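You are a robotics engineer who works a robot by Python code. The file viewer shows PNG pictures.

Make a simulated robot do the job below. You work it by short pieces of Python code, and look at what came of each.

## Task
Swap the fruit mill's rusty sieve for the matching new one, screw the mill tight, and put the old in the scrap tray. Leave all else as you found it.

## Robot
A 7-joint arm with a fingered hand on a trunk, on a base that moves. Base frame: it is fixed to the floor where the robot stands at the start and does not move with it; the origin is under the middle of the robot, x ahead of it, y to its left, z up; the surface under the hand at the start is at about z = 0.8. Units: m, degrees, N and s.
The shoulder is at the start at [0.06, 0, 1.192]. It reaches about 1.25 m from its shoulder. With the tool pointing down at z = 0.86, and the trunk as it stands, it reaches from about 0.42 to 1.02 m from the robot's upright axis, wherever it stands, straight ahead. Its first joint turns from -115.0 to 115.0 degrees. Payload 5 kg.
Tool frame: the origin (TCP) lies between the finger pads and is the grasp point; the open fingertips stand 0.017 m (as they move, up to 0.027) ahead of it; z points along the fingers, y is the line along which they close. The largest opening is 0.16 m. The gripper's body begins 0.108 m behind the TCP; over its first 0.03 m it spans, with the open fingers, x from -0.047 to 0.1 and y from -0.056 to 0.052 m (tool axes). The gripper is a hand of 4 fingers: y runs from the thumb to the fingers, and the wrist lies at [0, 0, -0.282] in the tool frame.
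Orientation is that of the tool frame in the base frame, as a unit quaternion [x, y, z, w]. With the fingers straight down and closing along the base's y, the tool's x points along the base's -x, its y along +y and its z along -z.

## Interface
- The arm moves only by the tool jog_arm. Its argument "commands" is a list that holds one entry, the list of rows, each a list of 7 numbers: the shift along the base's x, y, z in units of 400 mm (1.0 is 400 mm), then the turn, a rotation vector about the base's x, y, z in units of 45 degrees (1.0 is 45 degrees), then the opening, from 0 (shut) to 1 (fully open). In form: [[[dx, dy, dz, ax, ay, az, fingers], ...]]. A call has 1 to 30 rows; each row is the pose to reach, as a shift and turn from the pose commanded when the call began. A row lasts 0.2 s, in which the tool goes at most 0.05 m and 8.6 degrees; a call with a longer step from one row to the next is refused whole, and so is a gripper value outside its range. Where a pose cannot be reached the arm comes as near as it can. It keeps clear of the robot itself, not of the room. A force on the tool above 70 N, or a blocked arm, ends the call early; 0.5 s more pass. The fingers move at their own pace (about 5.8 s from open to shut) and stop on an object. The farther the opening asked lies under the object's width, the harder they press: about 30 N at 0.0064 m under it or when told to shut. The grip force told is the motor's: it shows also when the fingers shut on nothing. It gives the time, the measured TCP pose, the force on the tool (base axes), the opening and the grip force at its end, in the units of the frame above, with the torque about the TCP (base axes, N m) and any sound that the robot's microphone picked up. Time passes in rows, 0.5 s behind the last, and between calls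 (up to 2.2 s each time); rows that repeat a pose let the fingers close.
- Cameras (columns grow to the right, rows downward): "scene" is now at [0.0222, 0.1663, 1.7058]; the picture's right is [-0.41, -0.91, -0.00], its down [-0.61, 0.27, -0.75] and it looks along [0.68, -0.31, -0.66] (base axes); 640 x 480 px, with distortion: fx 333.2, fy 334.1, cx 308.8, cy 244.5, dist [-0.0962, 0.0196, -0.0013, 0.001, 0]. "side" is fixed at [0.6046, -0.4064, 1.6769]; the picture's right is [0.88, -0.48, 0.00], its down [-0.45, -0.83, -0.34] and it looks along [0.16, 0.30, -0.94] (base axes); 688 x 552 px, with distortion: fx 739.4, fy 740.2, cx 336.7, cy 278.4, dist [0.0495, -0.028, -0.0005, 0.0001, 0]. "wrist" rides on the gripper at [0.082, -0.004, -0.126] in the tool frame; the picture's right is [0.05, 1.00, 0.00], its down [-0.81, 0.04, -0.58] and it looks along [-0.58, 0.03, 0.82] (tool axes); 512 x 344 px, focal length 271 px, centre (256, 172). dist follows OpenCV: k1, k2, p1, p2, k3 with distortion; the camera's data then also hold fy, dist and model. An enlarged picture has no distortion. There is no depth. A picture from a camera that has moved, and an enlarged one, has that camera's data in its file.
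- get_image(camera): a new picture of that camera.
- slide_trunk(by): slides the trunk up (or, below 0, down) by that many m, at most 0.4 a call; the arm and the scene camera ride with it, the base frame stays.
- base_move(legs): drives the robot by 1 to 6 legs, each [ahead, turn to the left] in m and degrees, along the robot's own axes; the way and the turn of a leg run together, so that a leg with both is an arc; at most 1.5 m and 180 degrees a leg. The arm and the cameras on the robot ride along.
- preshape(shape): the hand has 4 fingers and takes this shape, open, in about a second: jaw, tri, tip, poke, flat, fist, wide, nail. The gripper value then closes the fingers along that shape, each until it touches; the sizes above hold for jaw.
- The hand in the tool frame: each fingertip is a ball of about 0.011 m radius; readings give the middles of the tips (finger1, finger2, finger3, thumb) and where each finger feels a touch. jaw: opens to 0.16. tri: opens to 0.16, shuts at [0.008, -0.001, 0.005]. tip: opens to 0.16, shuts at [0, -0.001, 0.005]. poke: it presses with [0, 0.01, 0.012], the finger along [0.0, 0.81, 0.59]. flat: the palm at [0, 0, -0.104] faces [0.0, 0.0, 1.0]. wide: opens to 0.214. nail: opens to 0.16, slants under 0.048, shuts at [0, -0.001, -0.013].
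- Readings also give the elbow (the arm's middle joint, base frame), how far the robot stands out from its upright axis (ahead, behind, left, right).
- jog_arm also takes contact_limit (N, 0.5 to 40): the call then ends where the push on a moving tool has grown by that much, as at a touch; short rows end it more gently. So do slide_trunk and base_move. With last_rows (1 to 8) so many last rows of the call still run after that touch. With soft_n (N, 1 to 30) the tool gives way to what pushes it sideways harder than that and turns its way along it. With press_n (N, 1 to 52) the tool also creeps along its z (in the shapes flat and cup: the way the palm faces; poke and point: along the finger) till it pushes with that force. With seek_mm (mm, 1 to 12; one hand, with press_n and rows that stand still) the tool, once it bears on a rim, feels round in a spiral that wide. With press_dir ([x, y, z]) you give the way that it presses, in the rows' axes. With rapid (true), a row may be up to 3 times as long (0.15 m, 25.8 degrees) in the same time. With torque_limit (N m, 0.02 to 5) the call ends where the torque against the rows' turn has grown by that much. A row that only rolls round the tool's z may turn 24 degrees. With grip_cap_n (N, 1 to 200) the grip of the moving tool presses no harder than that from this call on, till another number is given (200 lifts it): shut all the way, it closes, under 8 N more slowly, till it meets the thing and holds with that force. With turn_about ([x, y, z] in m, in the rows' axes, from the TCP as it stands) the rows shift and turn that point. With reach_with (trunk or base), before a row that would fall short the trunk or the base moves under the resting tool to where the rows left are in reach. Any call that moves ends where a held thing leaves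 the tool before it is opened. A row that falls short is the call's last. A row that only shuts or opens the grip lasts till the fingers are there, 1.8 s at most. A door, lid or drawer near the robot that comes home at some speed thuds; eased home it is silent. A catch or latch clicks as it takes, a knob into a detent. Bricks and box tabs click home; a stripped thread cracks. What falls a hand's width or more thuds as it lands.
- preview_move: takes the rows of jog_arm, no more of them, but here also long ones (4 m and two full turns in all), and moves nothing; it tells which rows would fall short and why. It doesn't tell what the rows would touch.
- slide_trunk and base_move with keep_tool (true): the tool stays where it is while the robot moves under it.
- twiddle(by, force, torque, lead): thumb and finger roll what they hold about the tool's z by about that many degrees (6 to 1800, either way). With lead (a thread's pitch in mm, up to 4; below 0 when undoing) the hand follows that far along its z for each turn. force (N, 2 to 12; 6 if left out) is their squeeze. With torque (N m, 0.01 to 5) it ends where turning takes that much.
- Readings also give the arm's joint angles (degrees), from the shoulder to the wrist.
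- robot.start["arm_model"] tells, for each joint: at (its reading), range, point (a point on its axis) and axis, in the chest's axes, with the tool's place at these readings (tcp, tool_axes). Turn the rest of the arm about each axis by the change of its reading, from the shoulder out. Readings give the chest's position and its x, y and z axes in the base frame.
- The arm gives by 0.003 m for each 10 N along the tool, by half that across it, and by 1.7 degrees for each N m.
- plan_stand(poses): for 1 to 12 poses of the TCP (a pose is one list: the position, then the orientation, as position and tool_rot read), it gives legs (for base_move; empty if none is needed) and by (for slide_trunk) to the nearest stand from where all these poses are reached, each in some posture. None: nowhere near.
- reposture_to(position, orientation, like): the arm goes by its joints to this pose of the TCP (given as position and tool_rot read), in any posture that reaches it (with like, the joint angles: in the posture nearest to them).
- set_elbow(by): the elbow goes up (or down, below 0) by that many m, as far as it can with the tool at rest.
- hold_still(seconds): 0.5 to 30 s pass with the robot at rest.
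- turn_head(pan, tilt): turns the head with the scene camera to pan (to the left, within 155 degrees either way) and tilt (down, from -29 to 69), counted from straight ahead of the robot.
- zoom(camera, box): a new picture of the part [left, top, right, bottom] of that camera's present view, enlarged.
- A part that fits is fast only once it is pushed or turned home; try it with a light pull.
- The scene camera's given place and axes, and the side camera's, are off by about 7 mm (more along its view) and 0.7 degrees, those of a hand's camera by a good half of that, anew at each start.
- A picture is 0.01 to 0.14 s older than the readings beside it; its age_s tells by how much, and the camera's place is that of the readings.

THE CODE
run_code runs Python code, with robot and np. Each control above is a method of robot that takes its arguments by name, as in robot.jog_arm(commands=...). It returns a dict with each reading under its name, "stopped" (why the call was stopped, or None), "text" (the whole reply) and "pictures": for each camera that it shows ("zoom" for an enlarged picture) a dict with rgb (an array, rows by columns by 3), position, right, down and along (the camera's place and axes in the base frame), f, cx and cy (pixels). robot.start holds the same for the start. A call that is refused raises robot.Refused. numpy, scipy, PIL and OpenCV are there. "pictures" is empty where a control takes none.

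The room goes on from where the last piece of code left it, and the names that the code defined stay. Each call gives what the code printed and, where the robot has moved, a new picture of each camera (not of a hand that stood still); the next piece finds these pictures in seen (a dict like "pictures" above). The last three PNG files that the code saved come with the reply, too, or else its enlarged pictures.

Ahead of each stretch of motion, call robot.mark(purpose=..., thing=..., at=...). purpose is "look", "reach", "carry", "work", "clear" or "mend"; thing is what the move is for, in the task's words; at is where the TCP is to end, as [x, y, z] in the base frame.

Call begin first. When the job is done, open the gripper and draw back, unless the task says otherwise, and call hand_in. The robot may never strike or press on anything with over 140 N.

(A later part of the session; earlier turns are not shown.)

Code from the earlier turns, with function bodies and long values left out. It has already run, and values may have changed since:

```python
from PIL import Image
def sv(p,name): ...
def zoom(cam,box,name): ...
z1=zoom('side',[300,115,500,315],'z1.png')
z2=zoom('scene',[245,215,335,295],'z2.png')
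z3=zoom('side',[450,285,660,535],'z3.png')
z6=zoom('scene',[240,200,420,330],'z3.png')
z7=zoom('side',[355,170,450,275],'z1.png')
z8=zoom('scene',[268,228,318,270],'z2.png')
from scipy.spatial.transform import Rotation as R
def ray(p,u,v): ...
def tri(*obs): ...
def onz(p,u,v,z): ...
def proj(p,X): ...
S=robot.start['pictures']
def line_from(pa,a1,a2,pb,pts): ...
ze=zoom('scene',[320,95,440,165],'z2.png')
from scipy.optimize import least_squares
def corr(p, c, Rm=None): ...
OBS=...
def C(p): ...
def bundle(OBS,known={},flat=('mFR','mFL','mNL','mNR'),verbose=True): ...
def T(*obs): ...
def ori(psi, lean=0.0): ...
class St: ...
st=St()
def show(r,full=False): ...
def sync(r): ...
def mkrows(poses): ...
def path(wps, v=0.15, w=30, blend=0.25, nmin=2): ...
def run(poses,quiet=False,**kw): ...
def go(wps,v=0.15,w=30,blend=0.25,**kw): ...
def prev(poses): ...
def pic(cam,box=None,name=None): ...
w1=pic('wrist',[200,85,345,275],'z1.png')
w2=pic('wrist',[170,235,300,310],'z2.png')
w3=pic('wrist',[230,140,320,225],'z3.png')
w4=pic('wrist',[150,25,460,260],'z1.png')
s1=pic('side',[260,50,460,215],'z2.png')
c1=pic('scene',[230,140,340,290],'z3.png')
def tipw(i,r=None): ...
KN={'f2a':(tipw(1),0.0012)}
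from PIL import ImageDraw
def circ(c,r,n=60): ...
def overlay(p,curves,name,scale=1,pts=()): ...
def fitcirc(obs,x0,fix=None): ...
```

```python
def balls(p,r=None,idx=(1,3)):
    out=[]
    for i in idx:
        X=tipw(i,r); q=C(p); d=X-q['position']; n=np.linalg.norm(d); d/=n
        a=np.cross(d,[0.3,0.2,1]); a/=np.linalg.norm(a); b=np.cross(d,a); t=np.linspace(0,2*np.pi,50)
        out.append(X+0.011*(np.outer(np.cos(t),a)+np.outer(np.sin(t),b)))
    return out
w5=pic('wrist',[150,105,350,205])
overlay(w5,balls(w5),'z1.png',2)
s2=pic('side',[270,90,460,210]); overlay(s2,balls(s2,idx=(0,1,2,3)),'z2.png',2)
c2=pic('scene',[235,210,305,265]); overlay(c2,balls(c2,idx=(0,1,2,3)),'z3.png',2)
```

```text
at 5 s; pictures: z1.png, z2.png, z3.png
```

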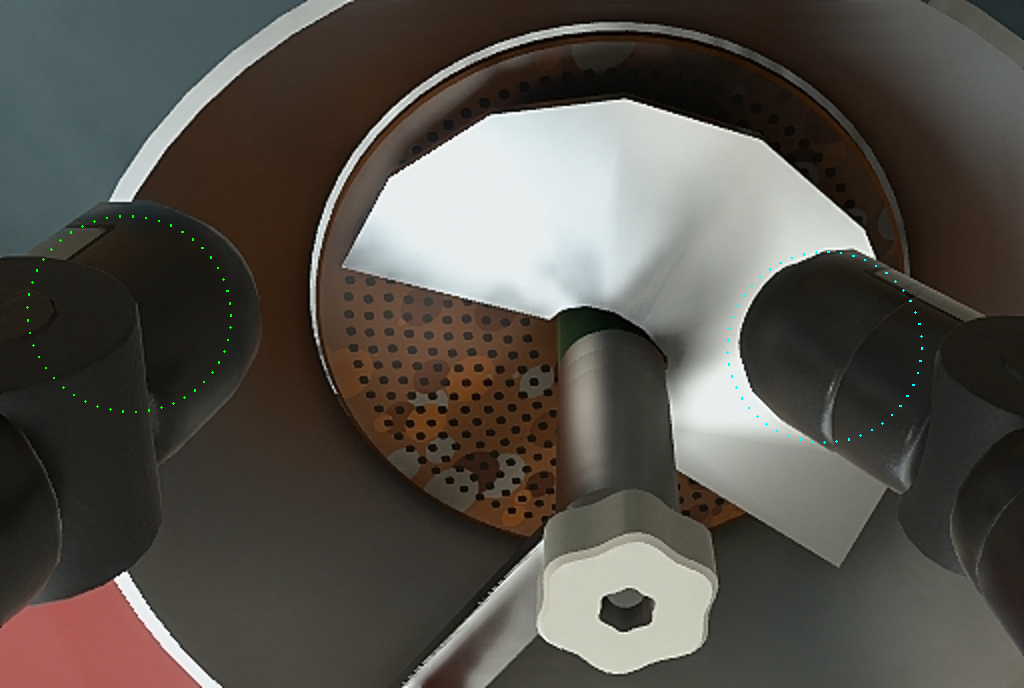

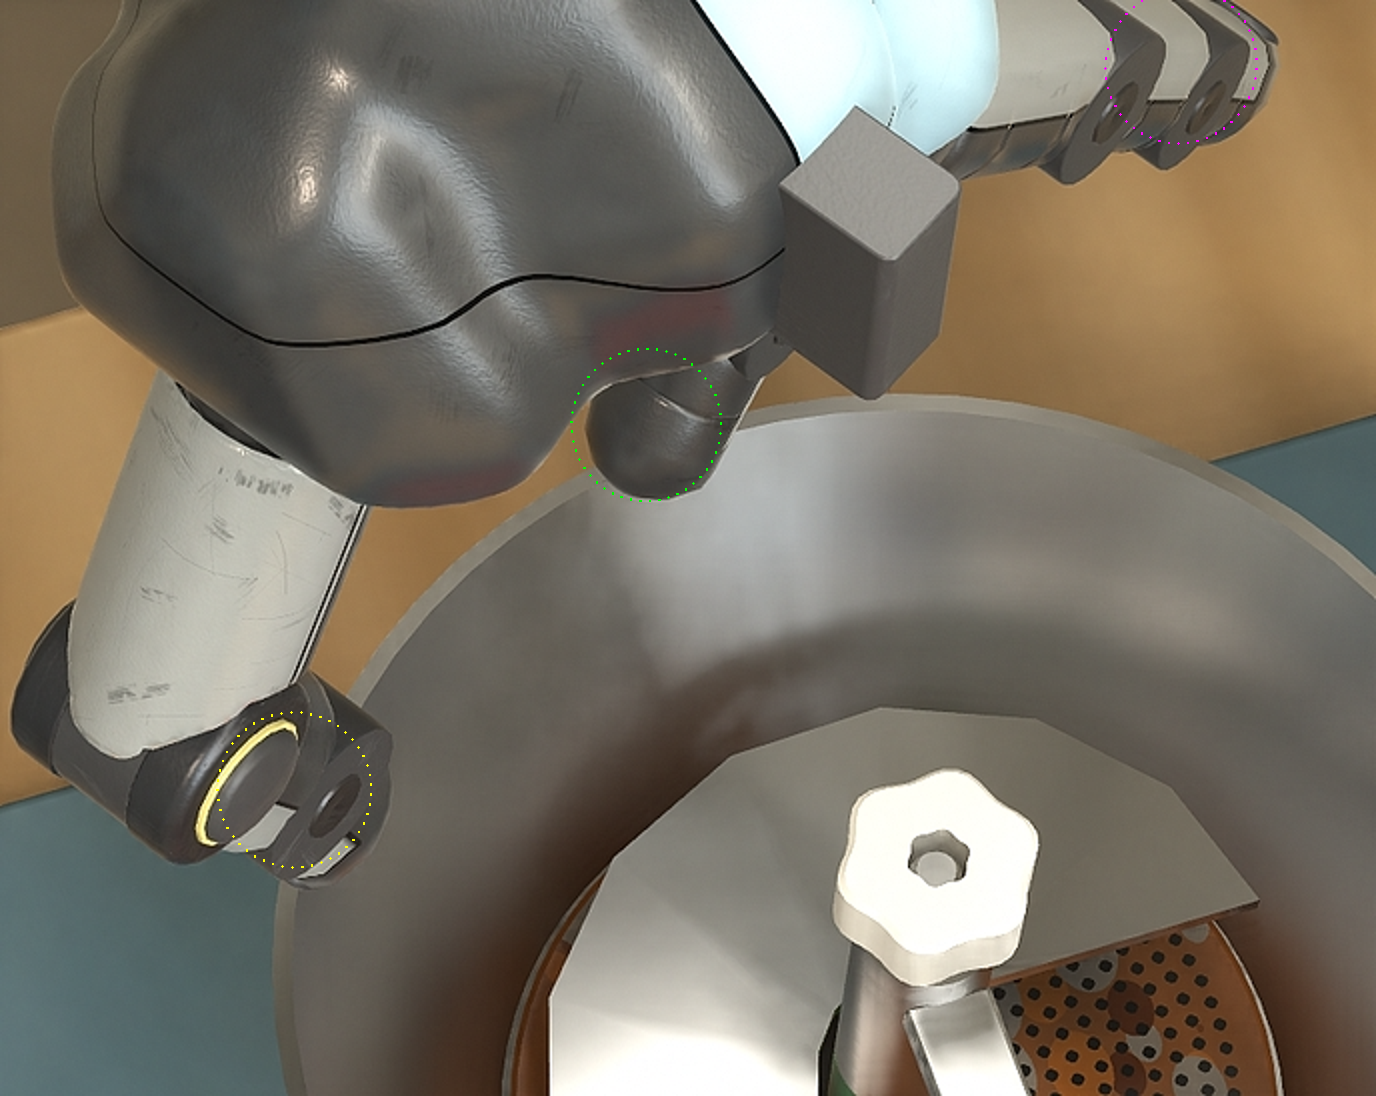

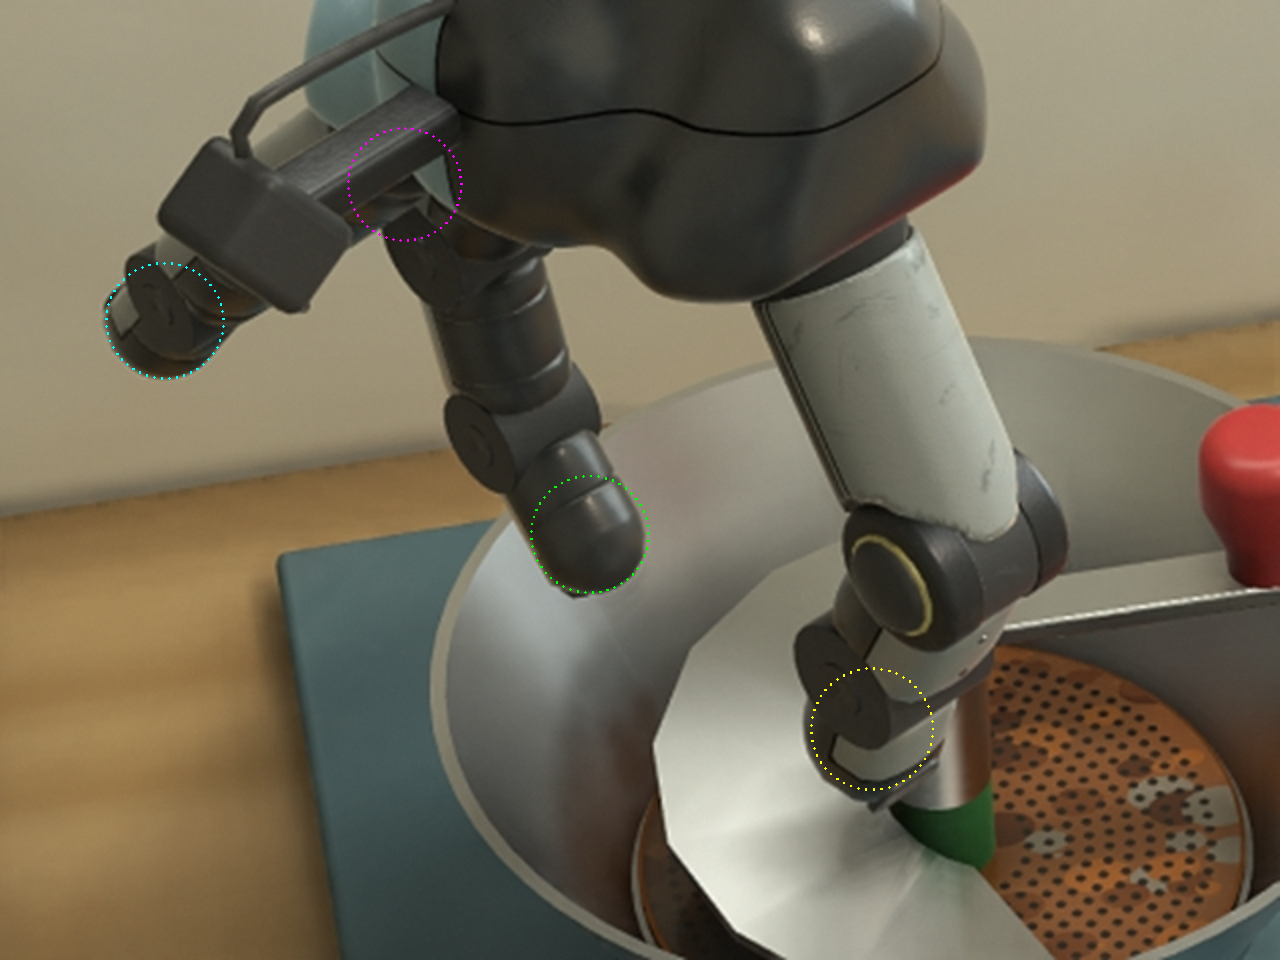

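```python
OBS['f2a']=[(s2,328,213.5),(c2,294.5,268),(w5,416,172.5)]
OBS['tha']=[(w5,70,159),(c2,436,365)]
OBS['f1a']=[(c2,82.5,160.5)]
KN={'f2a':(tipw(1),0.0008),'tha':(tipw(3),0.001),'f1a':(tipw(0),0.001)}
P=bundle(OBS,KN)
ax=P['nut'][:2]; zt=P['nut'][2]
cv=[circ([*ax,zt],0.0155),circ([*ax,zt-0.012],0.016),circ([*ax,zt-0.016],0.011),circ([*ax,zt-0.07],0.011),circ([*ax,zt-0.09],0.011),circ([*ax,zt-0.004],0.003,20)]
overlay(z8,cv,'z1.png',2); overlay(w3,cv,'z2.png',2); overlay(z7,cv,'z3.png',2)
print('arm end corner',T((z7,414,516),(z8,498,174)),'knob',T((z7,445,406),(z8,463,82),(w2,228,108)))
print('rim',fitcirc([(z1,[(91,255),(582,262),(330,38),(345,486),(155,105),(505,100)]),(z2,[(128,205),(471,195),(290,86),(300,316)]),(w4,[(215,67),(368,195),(62,148)])],[0.843,-0.128,0.92,0.1]))
print('sieve',fitcirc([(z7,[(21,300),(574,305),(60,170)]),(z8,[(54,375),(452,355),(330,223)]),(w1,[(147,110),(245,18),(210,192)])],[0.843,-0.128,0.87,0.06]))
```

```text
cost 17.637485072339157 100
side [0.  6.1 2.2] [-0.36  0.02 -0.35]
scene [-3.  -3.7  1.4] [ 0.13  0.24 -0.66]
wrist [ 1.4  0.5 -6.4] [-0.09 -0.05 -0.57]
nut [ 0.8352 -0.1263  0.9568] [0.6 0.6 0.9]
green [ 0.8824 -0.4644  0.8434] [0.8 0.8 1.5]
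yellow [ 0.9094 -0.3261  0.8433] [0.6 0.7 1.4]
mFR [ 0.946  -0.5522  0.8097] [0.9 1.1 1.8]
mFL [ 1.046  -0.0417  0.8096] [1.4 0.8 1.7]
mNL [0.6742 0.0317 0.8098] [1.4 1.3 1.7]
mNR [ 0.5751 -0.4784  0.8096] [1.2 1.3 1.8]
led [ 0.8161 -0.3482  1.3176] [2.3 1.6 1.9]
f2a [ 0.8253 -0.0567  0.9849] [0.6 0.6 0.7]
bladeHi [ 0.8923 -0.1387  0.9061] [0.6 0.6 1.1]
bladeLo [ 0.7783 -0.1358  0.8697] [0.6 0.6 1.1]
tha [ 0.7512 -0.0852  0.9872] [0.6 0.7 0.8]
f1a [0.8949 0.0027 1.0058] [0.9 0.8 0.9]
arm end corner (array([ 0.8138, -0.2025,  0.9288]), [0.0, 0.0]) knob (array([ 0.8221, -0.1945,  0.9625]), [0.0003, 0.0003, 0.0005])
rim (array([ 0.8357, -0.1272,  0.9203,  0.1003]), np.float64(0.0011))
sieve (array([ 0.8359, -0.1272,  0.8653,  0.0629]), np.float64(0.0007))
at 5 s; pictures: z1.png, z2.png, z3.png
```

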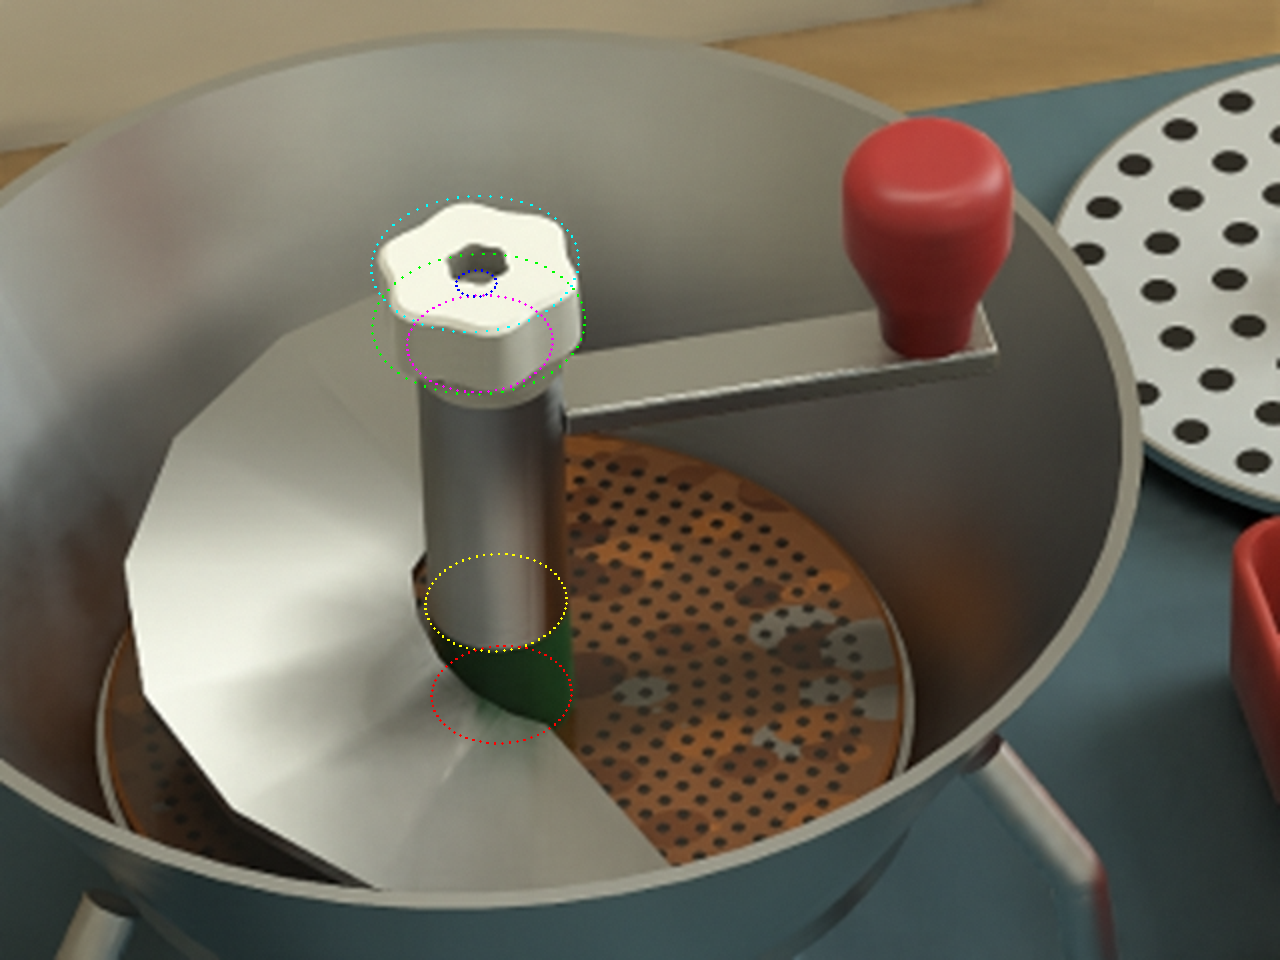

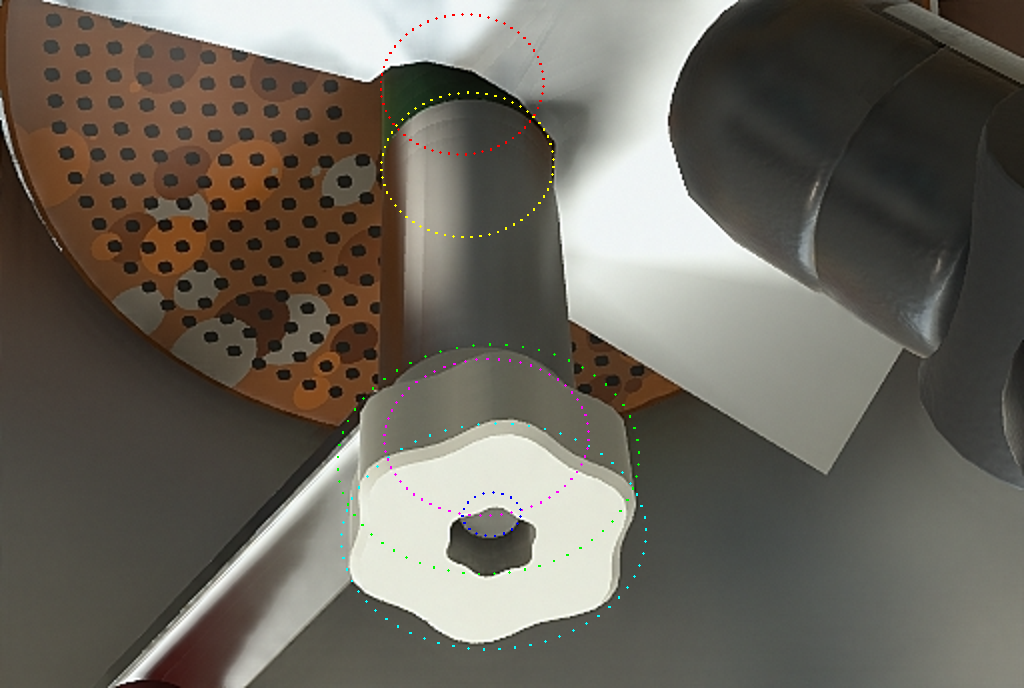

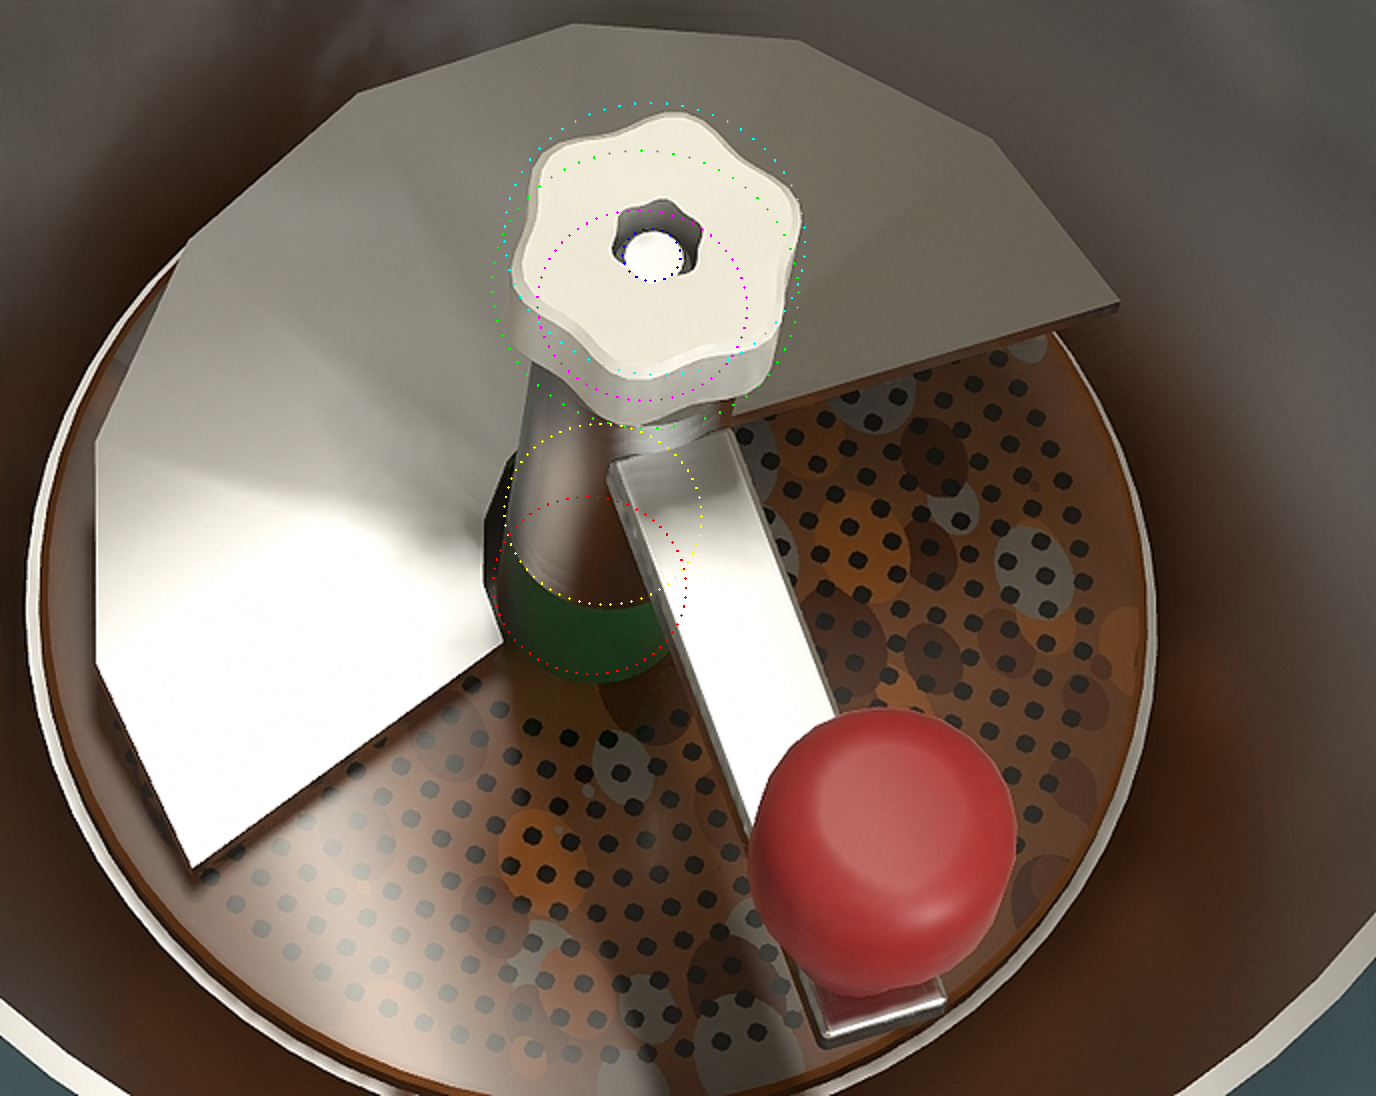

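```python
AX=np.array([0.8355,-0.1267])
def dirv(a): return np.array([np.cos(np.radians(a)),np.sin(np.radians(a)),0])
gn=np.r_[AX,0.9555]+0.0008*dirv(21)
robot.mark(purpose='reach',thing="the mill's nut",at=[float(x) for x in gn])
r=go([(gn+0.025*dirv(111)+[0,0,0.012],ori(21),0.05),(gn,ori(21),0.04)],v=0.07)
w6=pic('wrist',[170,100,330,210],'z1.png'); s3=pic('side',[340,150,470,280],'z2.png'); c3=pic('scene',[240,120,340,280],'z3.png')
```

```text
t: 6.9
position: [0.8359, -0.1269, 0.9562]
tool_rot: [0.565, 0.825, -0.002, -0.001]
contact_force: [0.0, -0.2, 0.3]
torque: [-0.07, 0.0, 0.02]
grip_width: 0.0387
grasp_force: 0.1
shape: tip
fingertips: [[0.0296, 0.1243, -0.0146], [-0.0005, 0.0312, 0.0067], [-0.0301, 0.1242, -0.0141], [0.0005, -0.0312, 0.0041]]
joint angles: [14.2, 48.4, 8.0, 80.8, -7.7, 51.5, -25.2]
elbow: [0.4519, -0.0921, 1.4926]
joints allow a turn about the tool's z of: [240.0, -180.0]
trunk travel left (down, up): [-0.547, 0.443]
robot x, y, heading: [-0.0004, 0.0011, -0.2]
stands out: [0.98, 0.31, 0.35, 0.35]
chest position: [-0.0001, -0.0, 1.1913]
chest axes: [[1.0, 0.0, -0.0001], [0.0, 1.0, -0.0001], [0.0001, 0.0001, 1.0]]
head pan, tilt: [-24.1, 41.6]
at 7 s; pictures: scene, wrist, side, z1.png, z2.png, z3.png
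```

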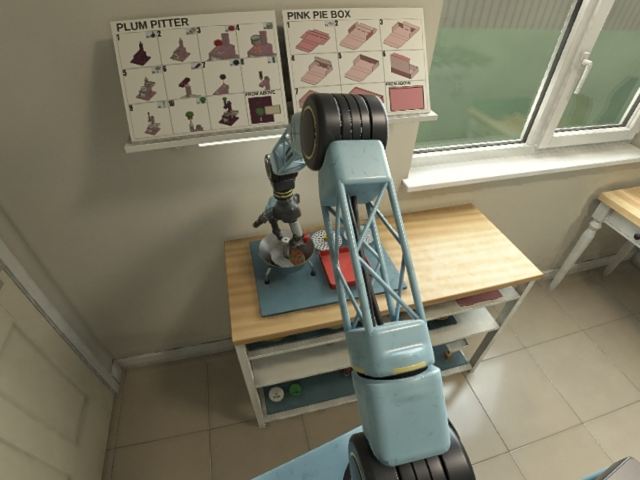

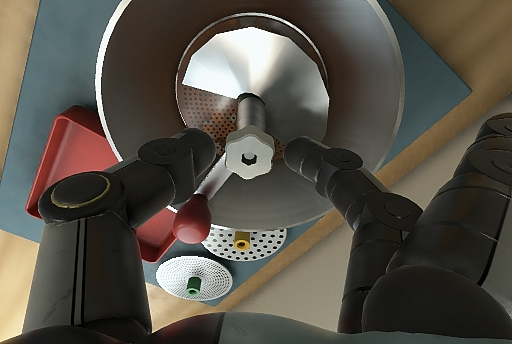

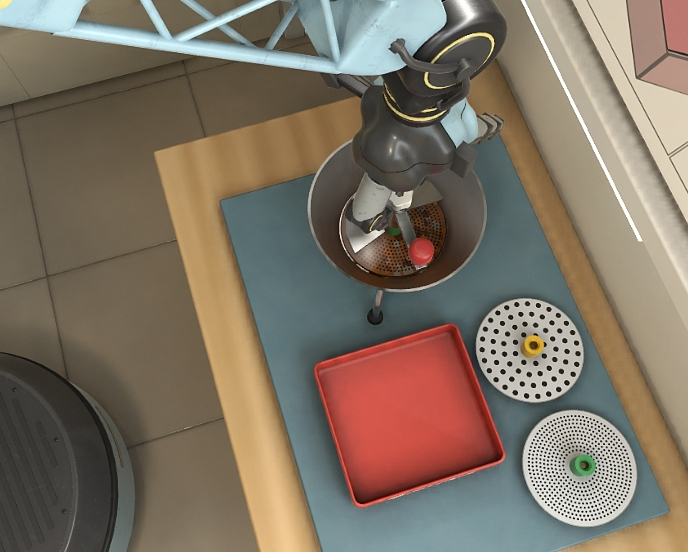

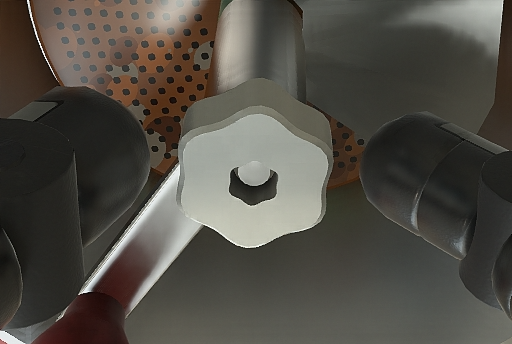

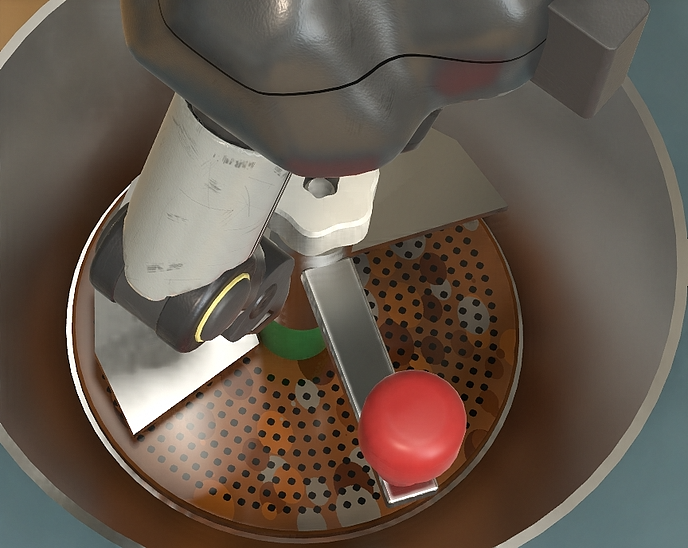

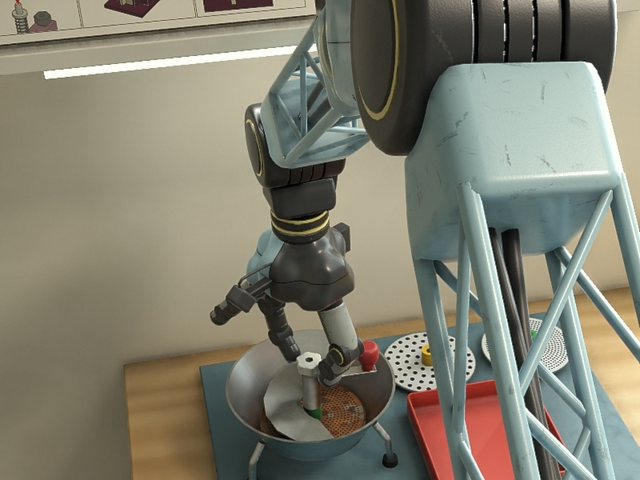

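```python
r6=st.last
robot.mark(purpose='work',thing="the mill's nut (unscrew)",at=[float(gn[0]),float(gn[1]),0.97])
r=robot.twiddle(by=-360,force=8,lead=-2); sync(r); show(r,True)
w7=pic('wrist',[170,100,330,210],'z1.png'); s4=pic('side',[355,170,450,275],'z2.png'); c4=pic('scene',[268,228,318,270],'z3.png')
```

```text
t: 38.9
position: [0.8369, -0.1265, 0.9569]
tool_rot: [0.563, 0.826, -0.001, 0.003]
contact_force: [0.1, 0.0, -0.3]
mean force: [-0.33, 0.12, 0.08]
torque: [0.01, -0.03, -0.01]
grip_width: 0.0376
grasp_force: 0.0
shape: tip
fingertips: [[0.0303, 0.1238, -0.0142], [0.0001, 0.0298, 0.0076], [-0.0301, 0.1242, -0.0141], [0.0005, -0.0312, 0.0041]]
joint angles: [12.9, 48.1, 6.0, 80.9, -6.0, 51.1, -26.5]
elbow: [0.4503, -0.083, 1.4929]
trunk travel left (down, up): [-0.547, 0.443]
robot x, y, heading: [-0.0004, 0.0011, -0.2]
stands out: [0.98, 0.31, 0.35, 0.35]
chest position: [-0.0, -0.0001, 1.1913]
chest axes: [[1.0, 0.0, -0.0001], [0.0, 1.0, 0.0], [0.0001, 0.0, 1.0]]
head pan, tilt: [-24.1, 41.6]
fingers rolled: -360.0
strokes: 4
at 39 s; pictures: scene, wrist, side, z1.png, z2.png, z3.png
```

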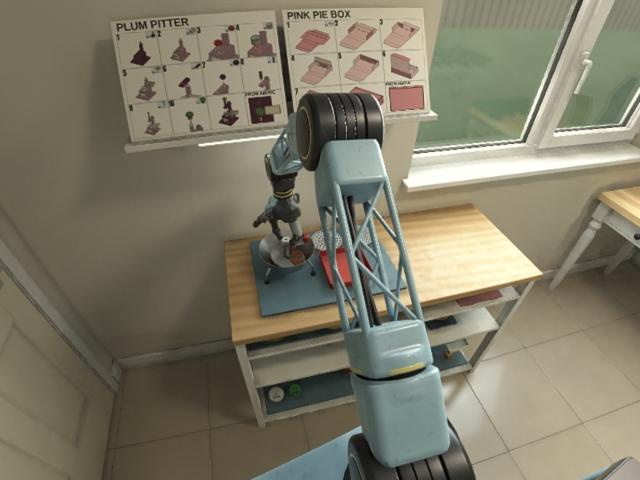

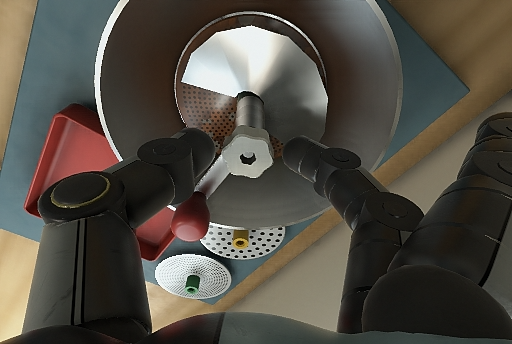

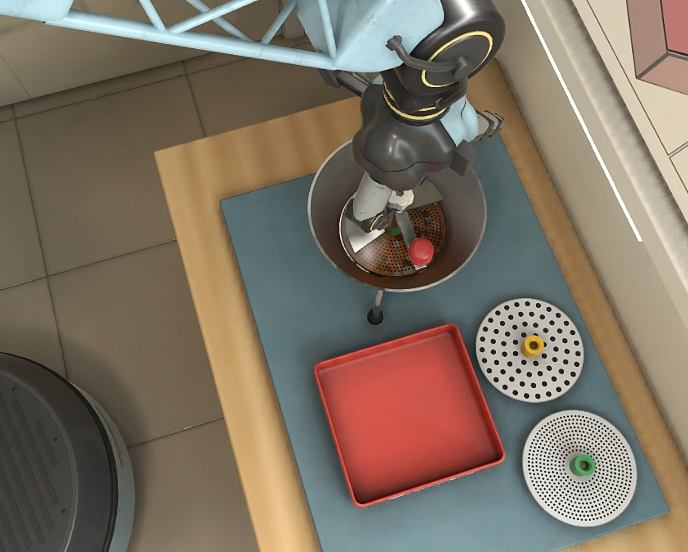

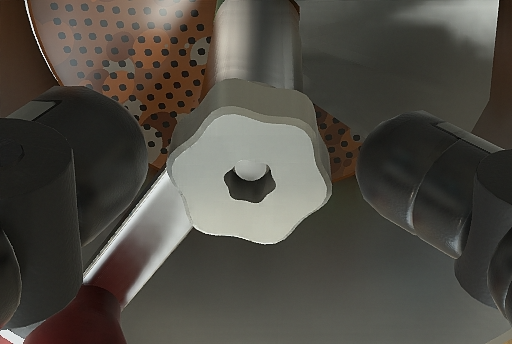

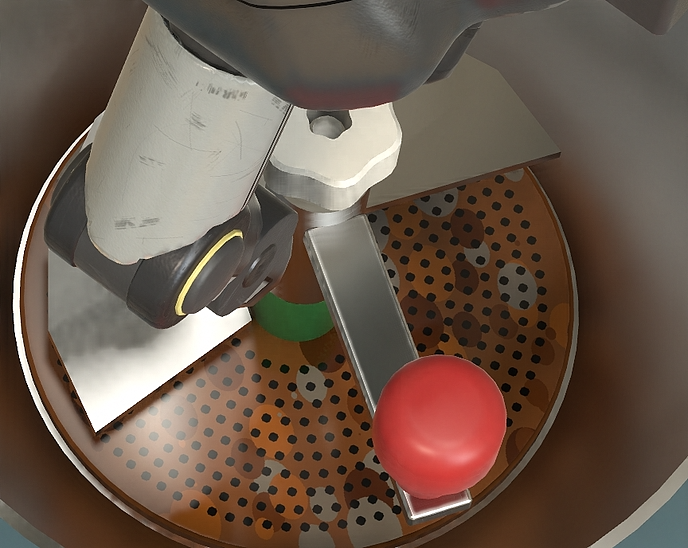

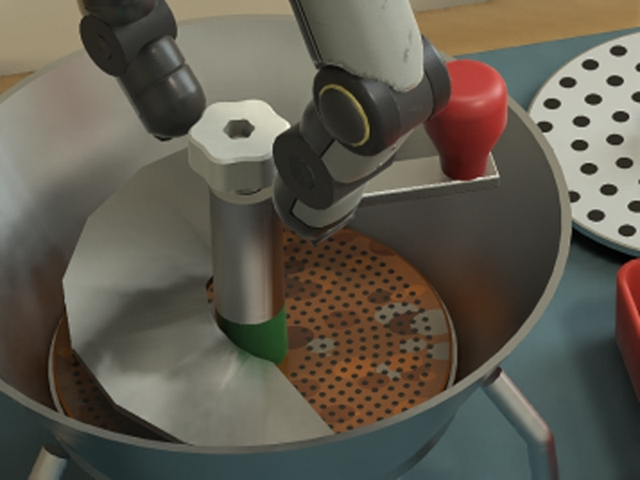

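```python
r=robot.twiddle(by=-1440,force=6,lead=-1.5); sync(r); show(r,True)
w8=pic('wrist',[170,100,330,210],'z1.png'); s5=pic('side',[355,170,450,275],'z2.png'); c5=pic('scene',[268,228,318,270],'z3.png')
```

```text
t: 109.1
position: [0.8345, -0.1264, 0.9616]
tool_rot: [-0.662, 0.749, 0.001, -0.006]
contact_force: [0.1, -0.2, 0.0]
mean force: [0.04, -0.05, -0.02]
torque: [-0.01, 0.03, 0.0]
grip_width: 0.03
grasp_force: 0.0
shape: tip
fingertips: [[0.0306, 0.1194, -0.0113], [0.0, 0.026, 0.0069], [-0.0295, 0.1163, -0.0064], [-0.0004, -0.0289, 0.0041]]
joint angles: [31.3, 53.9, 37.5, 80.4, -35.7, 58.4, -159.0]
elbow: [0.4338, -0.2007, 1.4563]
trunk travel left (down, up): [-0.547, 0.443]
robot x, y, heading: [-0.0004, 0.0011, -0.2]
stands out: [0.918, 0.31, 0.35, 0.35]
chest position: [-0.0001, -0.0001, 1.1913]
chest axes: [[1.0, 0.0, -0.0001], [0.0, 1.0, 0.0], [0.0001, 0.0, 1.0]]
head pan, tilt: [-24.1, 41.6]
fingers rolled: -1050.0
strokes: 7
at 109 s; pictures: scene, wrist, side, z1.png, z2.png, z3.png
```

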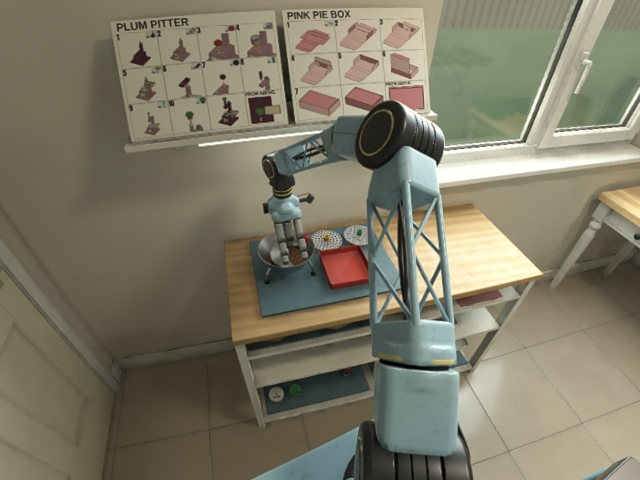

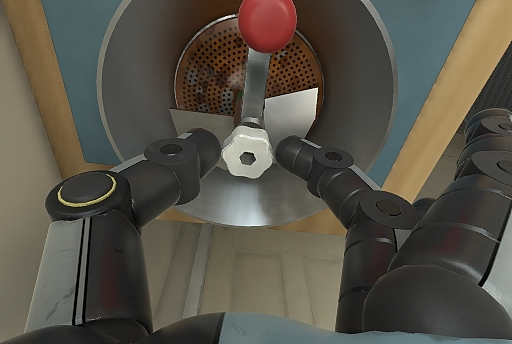

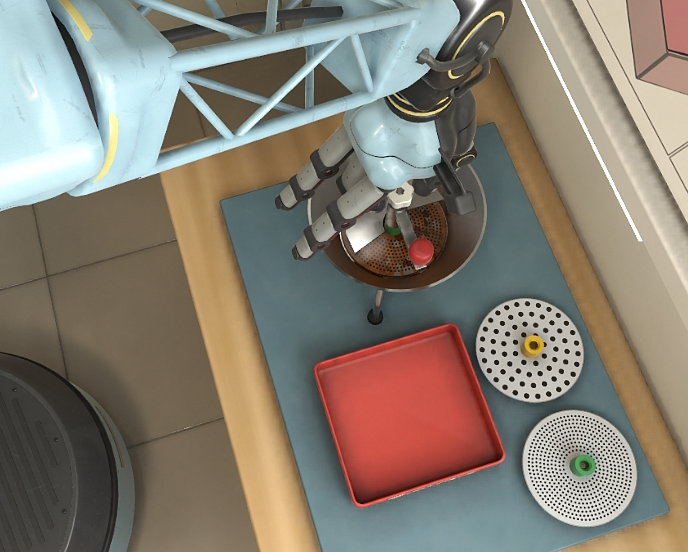

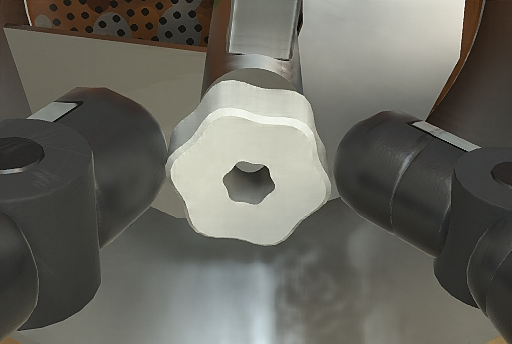

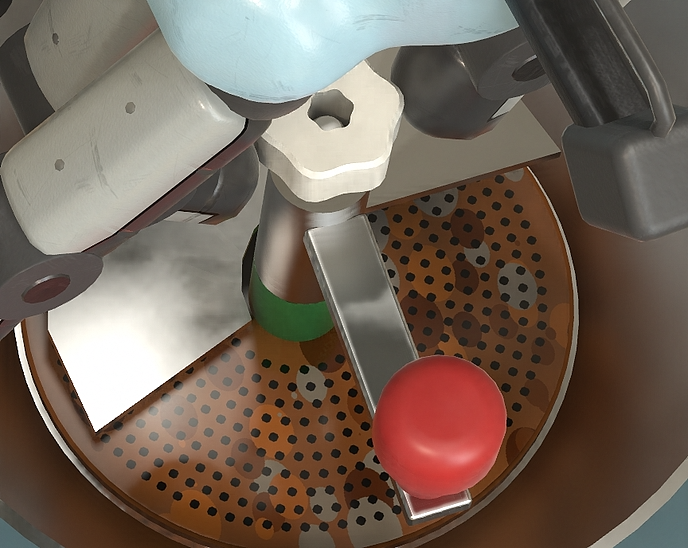

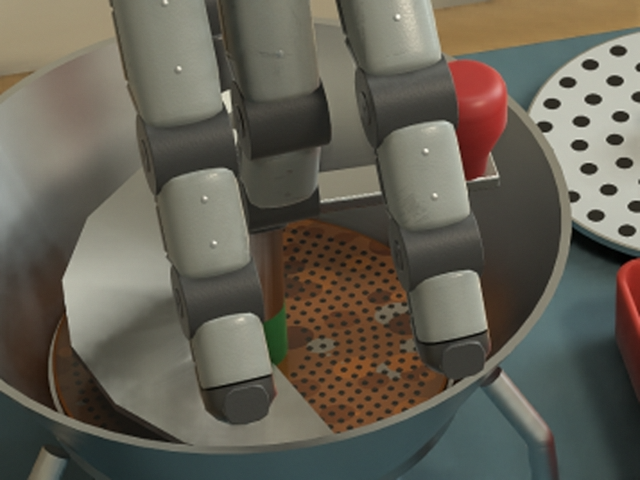

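```python
print({k:v for k,v in r.items() if k not in('text','pictures')})
for z in (0.957,0.959,0.961,0.963,0.965): print(z,proj(C(s5),[*P['nut'][:2],z]).round(1),proj(C(w8),[*P['nut'][:2],z]).round(1))
print(T((s5,331,108),(w8,249,182)))
print(T((z7,328,118),(w6,254,183)),T((c4,238,128.5),(w7,250,182)))
```

```text
{'stopped': None, 't': 109.1, 'position': [0.8345, -0.1264, 0.9616], 'tool_rot': [-0.662, 0.749, 0.001, -0.006], 'contact_force': [0.1, -0.2, 0.0], 'mean force': [0.04, -0.05, -0.02], 'torque': [-0.01, 0.03, 0.0], 'grip_width': 0.03, 'grasp_force': 0.0, 'shape': 'tip', 'fingertips': [[0.0306, 0.1194, -0.0113], [0.0, 0.026, 0.0069], [-0.0295, 0.1163, -0.0064], [-0.0004, -0.0289, 0.0041]], 'joint angles': [31.3, 53.9, 37.5, 80.4, -35.7, 58.4, -159.0], 'elbow': [0.4338, -0.2007, 1.4563], 'trunk travel left (down, up)': [-0.547, 0.443], 'robot x, y, heading': [-0.0004, 0.0011, -0.2], 'stands out': [0.918, 0.31, 0.35, 0.35], 'chest position': [-0.0001, -0.0001, 1.1913], 'chest axes': [[1.0, 0.0, -0.0001], [0.0, 1.0, 0.0], [0.0001, 0.0, 1.0]], 'head pan, tilt': [-24.1, 41.6], 'fingers rolled': -1050.0, 'strokes': 7}
0.957 [327.2 118.4] [269.  171.6]
0.959 [328.  114.2] [269.  177.2]
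0.961 [328.8 109.9] [269.1 182.9]
0.963 [329.7 105.5] [269.1 188.8]
0.965 [330.5 101.2] [269.2 194.7]
(array([ 0.8389, -0.1226,  0.9531]), [0.0007, 0.0007])
(array([ 0.8348, -0.1265,  0.9574]), [0.0004, 0.0004]) (array([ 0.8333, -0.1259,  0.9598]), [0.0002, 0.0002])
at 109 s; pictures: none, as the robot has not moved
```

```python
for p in (w3,w6,w7,w8):
    Rm=p['Rm']; print((Rm.T@(p['position']-p['tcp'])).round(4),(Rm.T@p['along']).round(4),(Rm.T@p['right']).round(4),p['f'],p['cx'],p['cy'])
w8b=pic('wrist',[170,100,330,210]); print(w8b['position'],w8['position'],seen['wrist']['position'])
```

```text
[ 0.0812 -0.0012 -0.1253] [-0.5774  0.0283  0.816 ] [0.0524 0.9986 0.0024] 1098.0 179.1 129.5
[ 0.0819 -0.0033 -0.124 ] [-0.5767  0.0306  0.8163] [ 0.0513  0.9987 -0.0011] 848.5 274.8 225.2
[ 0.0812 -0.0042 -0.1245] [-0.5753  0.0285  0.8175] [4.990e-02 9.988e-01 4.000e-04] 848.5 274.8 225.2
[ 0.0822 -0.0052 -0.1247] [-0.577   0.0284  0.8163] [4.970e-02 9.987e-01 4.000e-04] 848.5 274.8 225.2
[ 0.8309 -0.2078  1.0869] [ 0.8309 -0.2078  1.0869] [ 0.8309 -0.2078  1.0869]
at 109 s; pictures: 046_zoom.png
```

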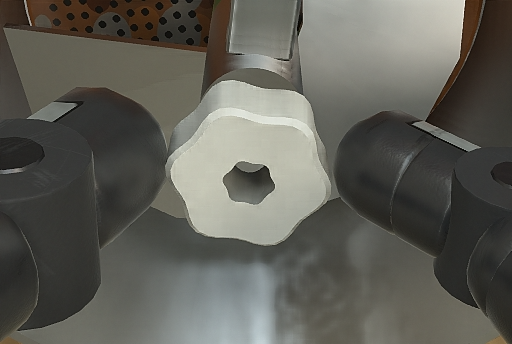

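```python
r=robot.twiddle(by=-1440,force=6,lead=-1.25); sync(r); show(r,True)
w9=pic('wrist',[170,100,330,210],'z1.png'); s6=pic('side',[355,170,450,275],'z2.png'); c6=pic('scene',[268,228,318,270],'z3.png')
```

```text
t: 124.2
position: [0.8368, -0.1251, 0.9647]
tool_rot: [-0.663, 0.748, 0.002, -0.005]
contact_force: [0.3, -1.5, 0.3]
torque: [0.03, 0.04, 0.0]
grip_width: 0.0247
grasp_force: 6.0
shape: tip
fingertips: [[0.0291, 0.0952, 0.0046], [-0.0008, 0.0213, 0.0058], [-0.0304, 0.0947, 0.005], [-0.0001, -0.024, 0.0039]]
touch: [-, [0.0006, 0.0147, 0.0063], -, [-0.001, -0.0131, 0.004]]
joint angles: [31.1, 53.7, 37.3, 79.9, -35.3, 58.8, -159.4]
elbow: [0.4344, -0.1969, 1.4613]
trunk travel left (down, up): [-0.547, 0.443]
robot x, y, heading: [-0.0004, 0.0011, -0.2]
stands out: [0.917, 0.31, 0.35, 0.35]
chest position: [-0.0, -0.0002, 1.1913]
chest axes: [[1.0, 0.0, -0.0001], [0.0, 1.0, 0.0], [0.0001, 0.0, 1.0]]
head pan, tilt: [-24.1, 41.6]
fingers rolled: -180.0
strokes: 2
stopped: it has come off its thread and is still held
at 124 s; pictures: scene, wrist, side, z1.png, z2.png, z3.png
```

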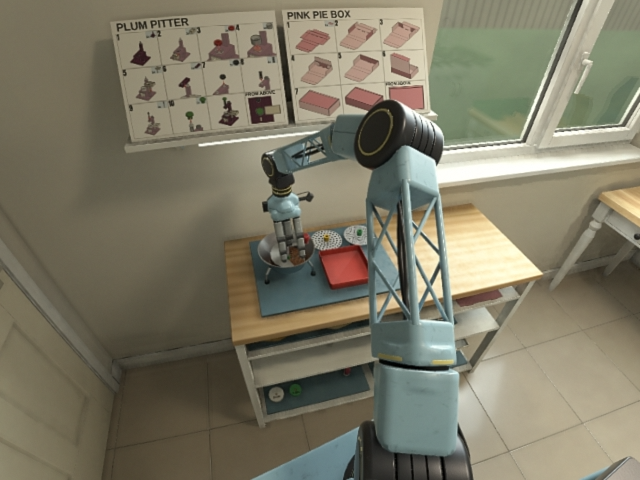

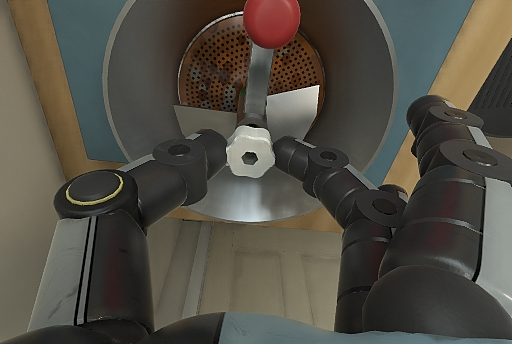

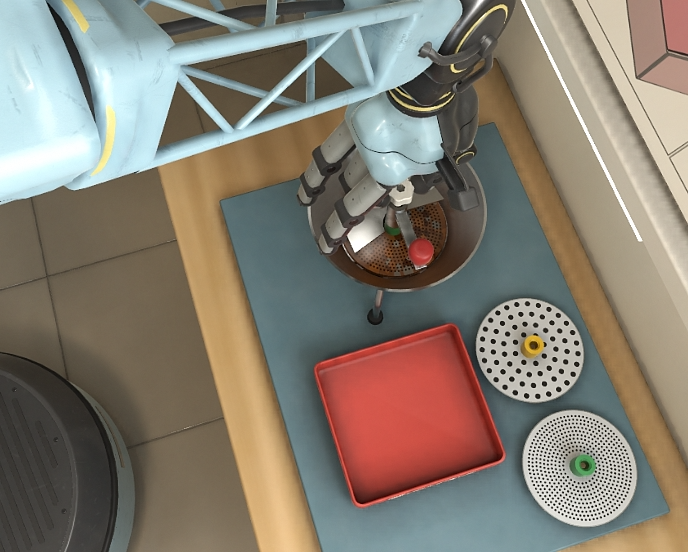

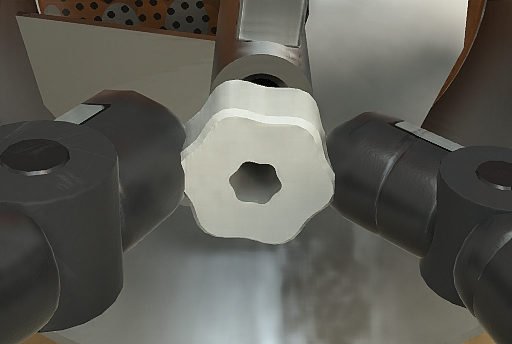

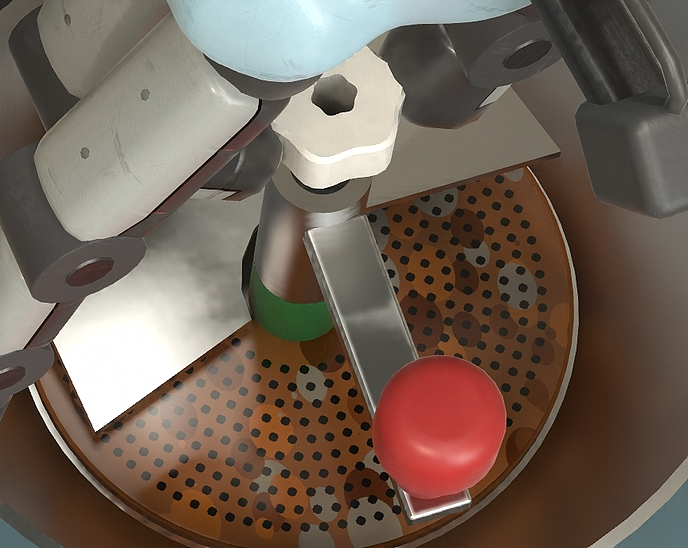

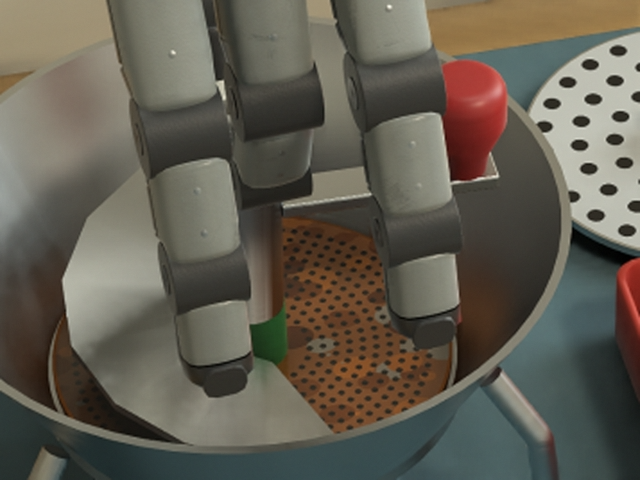

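```python
r9=st.last
rr=robot.get_image(camera='wrist'); print([k for k in rr if k!='pictures'])
zt_=zoom('side',[300,310,520,520],'z1.png'); zt_['cam']='side'; zt_['Rm']=None
print('tray NL',T((S['side'],316,366),(z6,321,308)),'FL',T((S['side'],455,324),(z6,279,190)),'FR',T((S['side'],506,461),(z6,420,168)),'NR',T((S['side'],356,507),(z6,478,280)))
print('feet',onz(C(z2),183,405,0.812),onz(C(z2),459,355,0.812))
print('table NL',onz(C(S['side']),155,152,0.8),'NR',onz(C(S['scene']),542,275,0.8))
for x in (0.9,0.95,1.0,1.02):
    o,d=ray(C(ze),277,240); print('bracket low',(o+d*(x-o[0])/d[0]).round(3))
CP=np.array([0.0817,-0.0038,-0.1252]); CA=np.array([-0.5766,0.0293,0.8165]); CR=np.array([0.0513,0.9987,0.0004]); CA/=np.linalg.norm(CA); CR-=CA*(CA@CR); CR/=np.linalg.norm(CR); CD=np.cross(CA,CR)
def intool(p):
    q=dict(p); q.update(position=CP,along=CA,right=CR,down=CD,Rm=np.eye(3)); return q
def atpose(p,pos,rot):
    M=rot.as_matrix(); q=dict(p); q.update(position=pos+M@CP,along=M@CA,right=M@CR,down=M@CD,Rm=M); return q
for z in (-0.003,-0.002,-0.001,0): print(onz(C(intool(w9)),256,182,z).round(4),onz(C(intool(w6)),254,183,z).round(4))
print(onz(C(s6),334,95,0.966),onz(C(s6),334,95,0.968))
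```

```text
['stopped', 'text', 'taken']
tray NL (array([ 0.677 , -0.2249,  0.8388]), [0.0008, 0.0008]) FL (array([ 0.8433, -0.2602,  0.8423]), [0.0008, 0.0008]) FR (array([ 0.8103, -0.419 ,  0.8413]), [0.0016, 0.0016]) NR (array([ 0.641 , -0.3825,  0.8432]), [0.0005, 0.0005])
feet [ 0.80285783 -0.03406463  0.812     ] [ 0.77060655 -0.20088995  0.812     ]
table NL [0.62976564 0.14164564 0.8       ] NR [ 0.40054047 -1.00257343  0.8       ]
bracket low [ 0.9   -0.478  1.263]
bracket low [ 0.95  -0.514  1.238]
bracket low [ 1.    -0.551  1.212]
bracket low [ 1.02  -0.565  1.202]
[ 0.0015 -0.0015 -0.003 ] [ 0.0012 -0.0019 -0.003 ]
[ 0.0008 -0.0015 -0.002 ] [ 0.0006 -0.0019 -0.002 ]
[ 0.0002 -0.0015 -0.001 ] [-0.     -0.0019 -0.001 ]
[-0.0004 -0.0015  0.    ] [-0.0007 -0.0019  0.    ]
[ 0.83618388 -0.12586411  0.966     ] [ 0.83553447 -0.12663394  0.968     ]
at 124 s; pictures: z1.png
```

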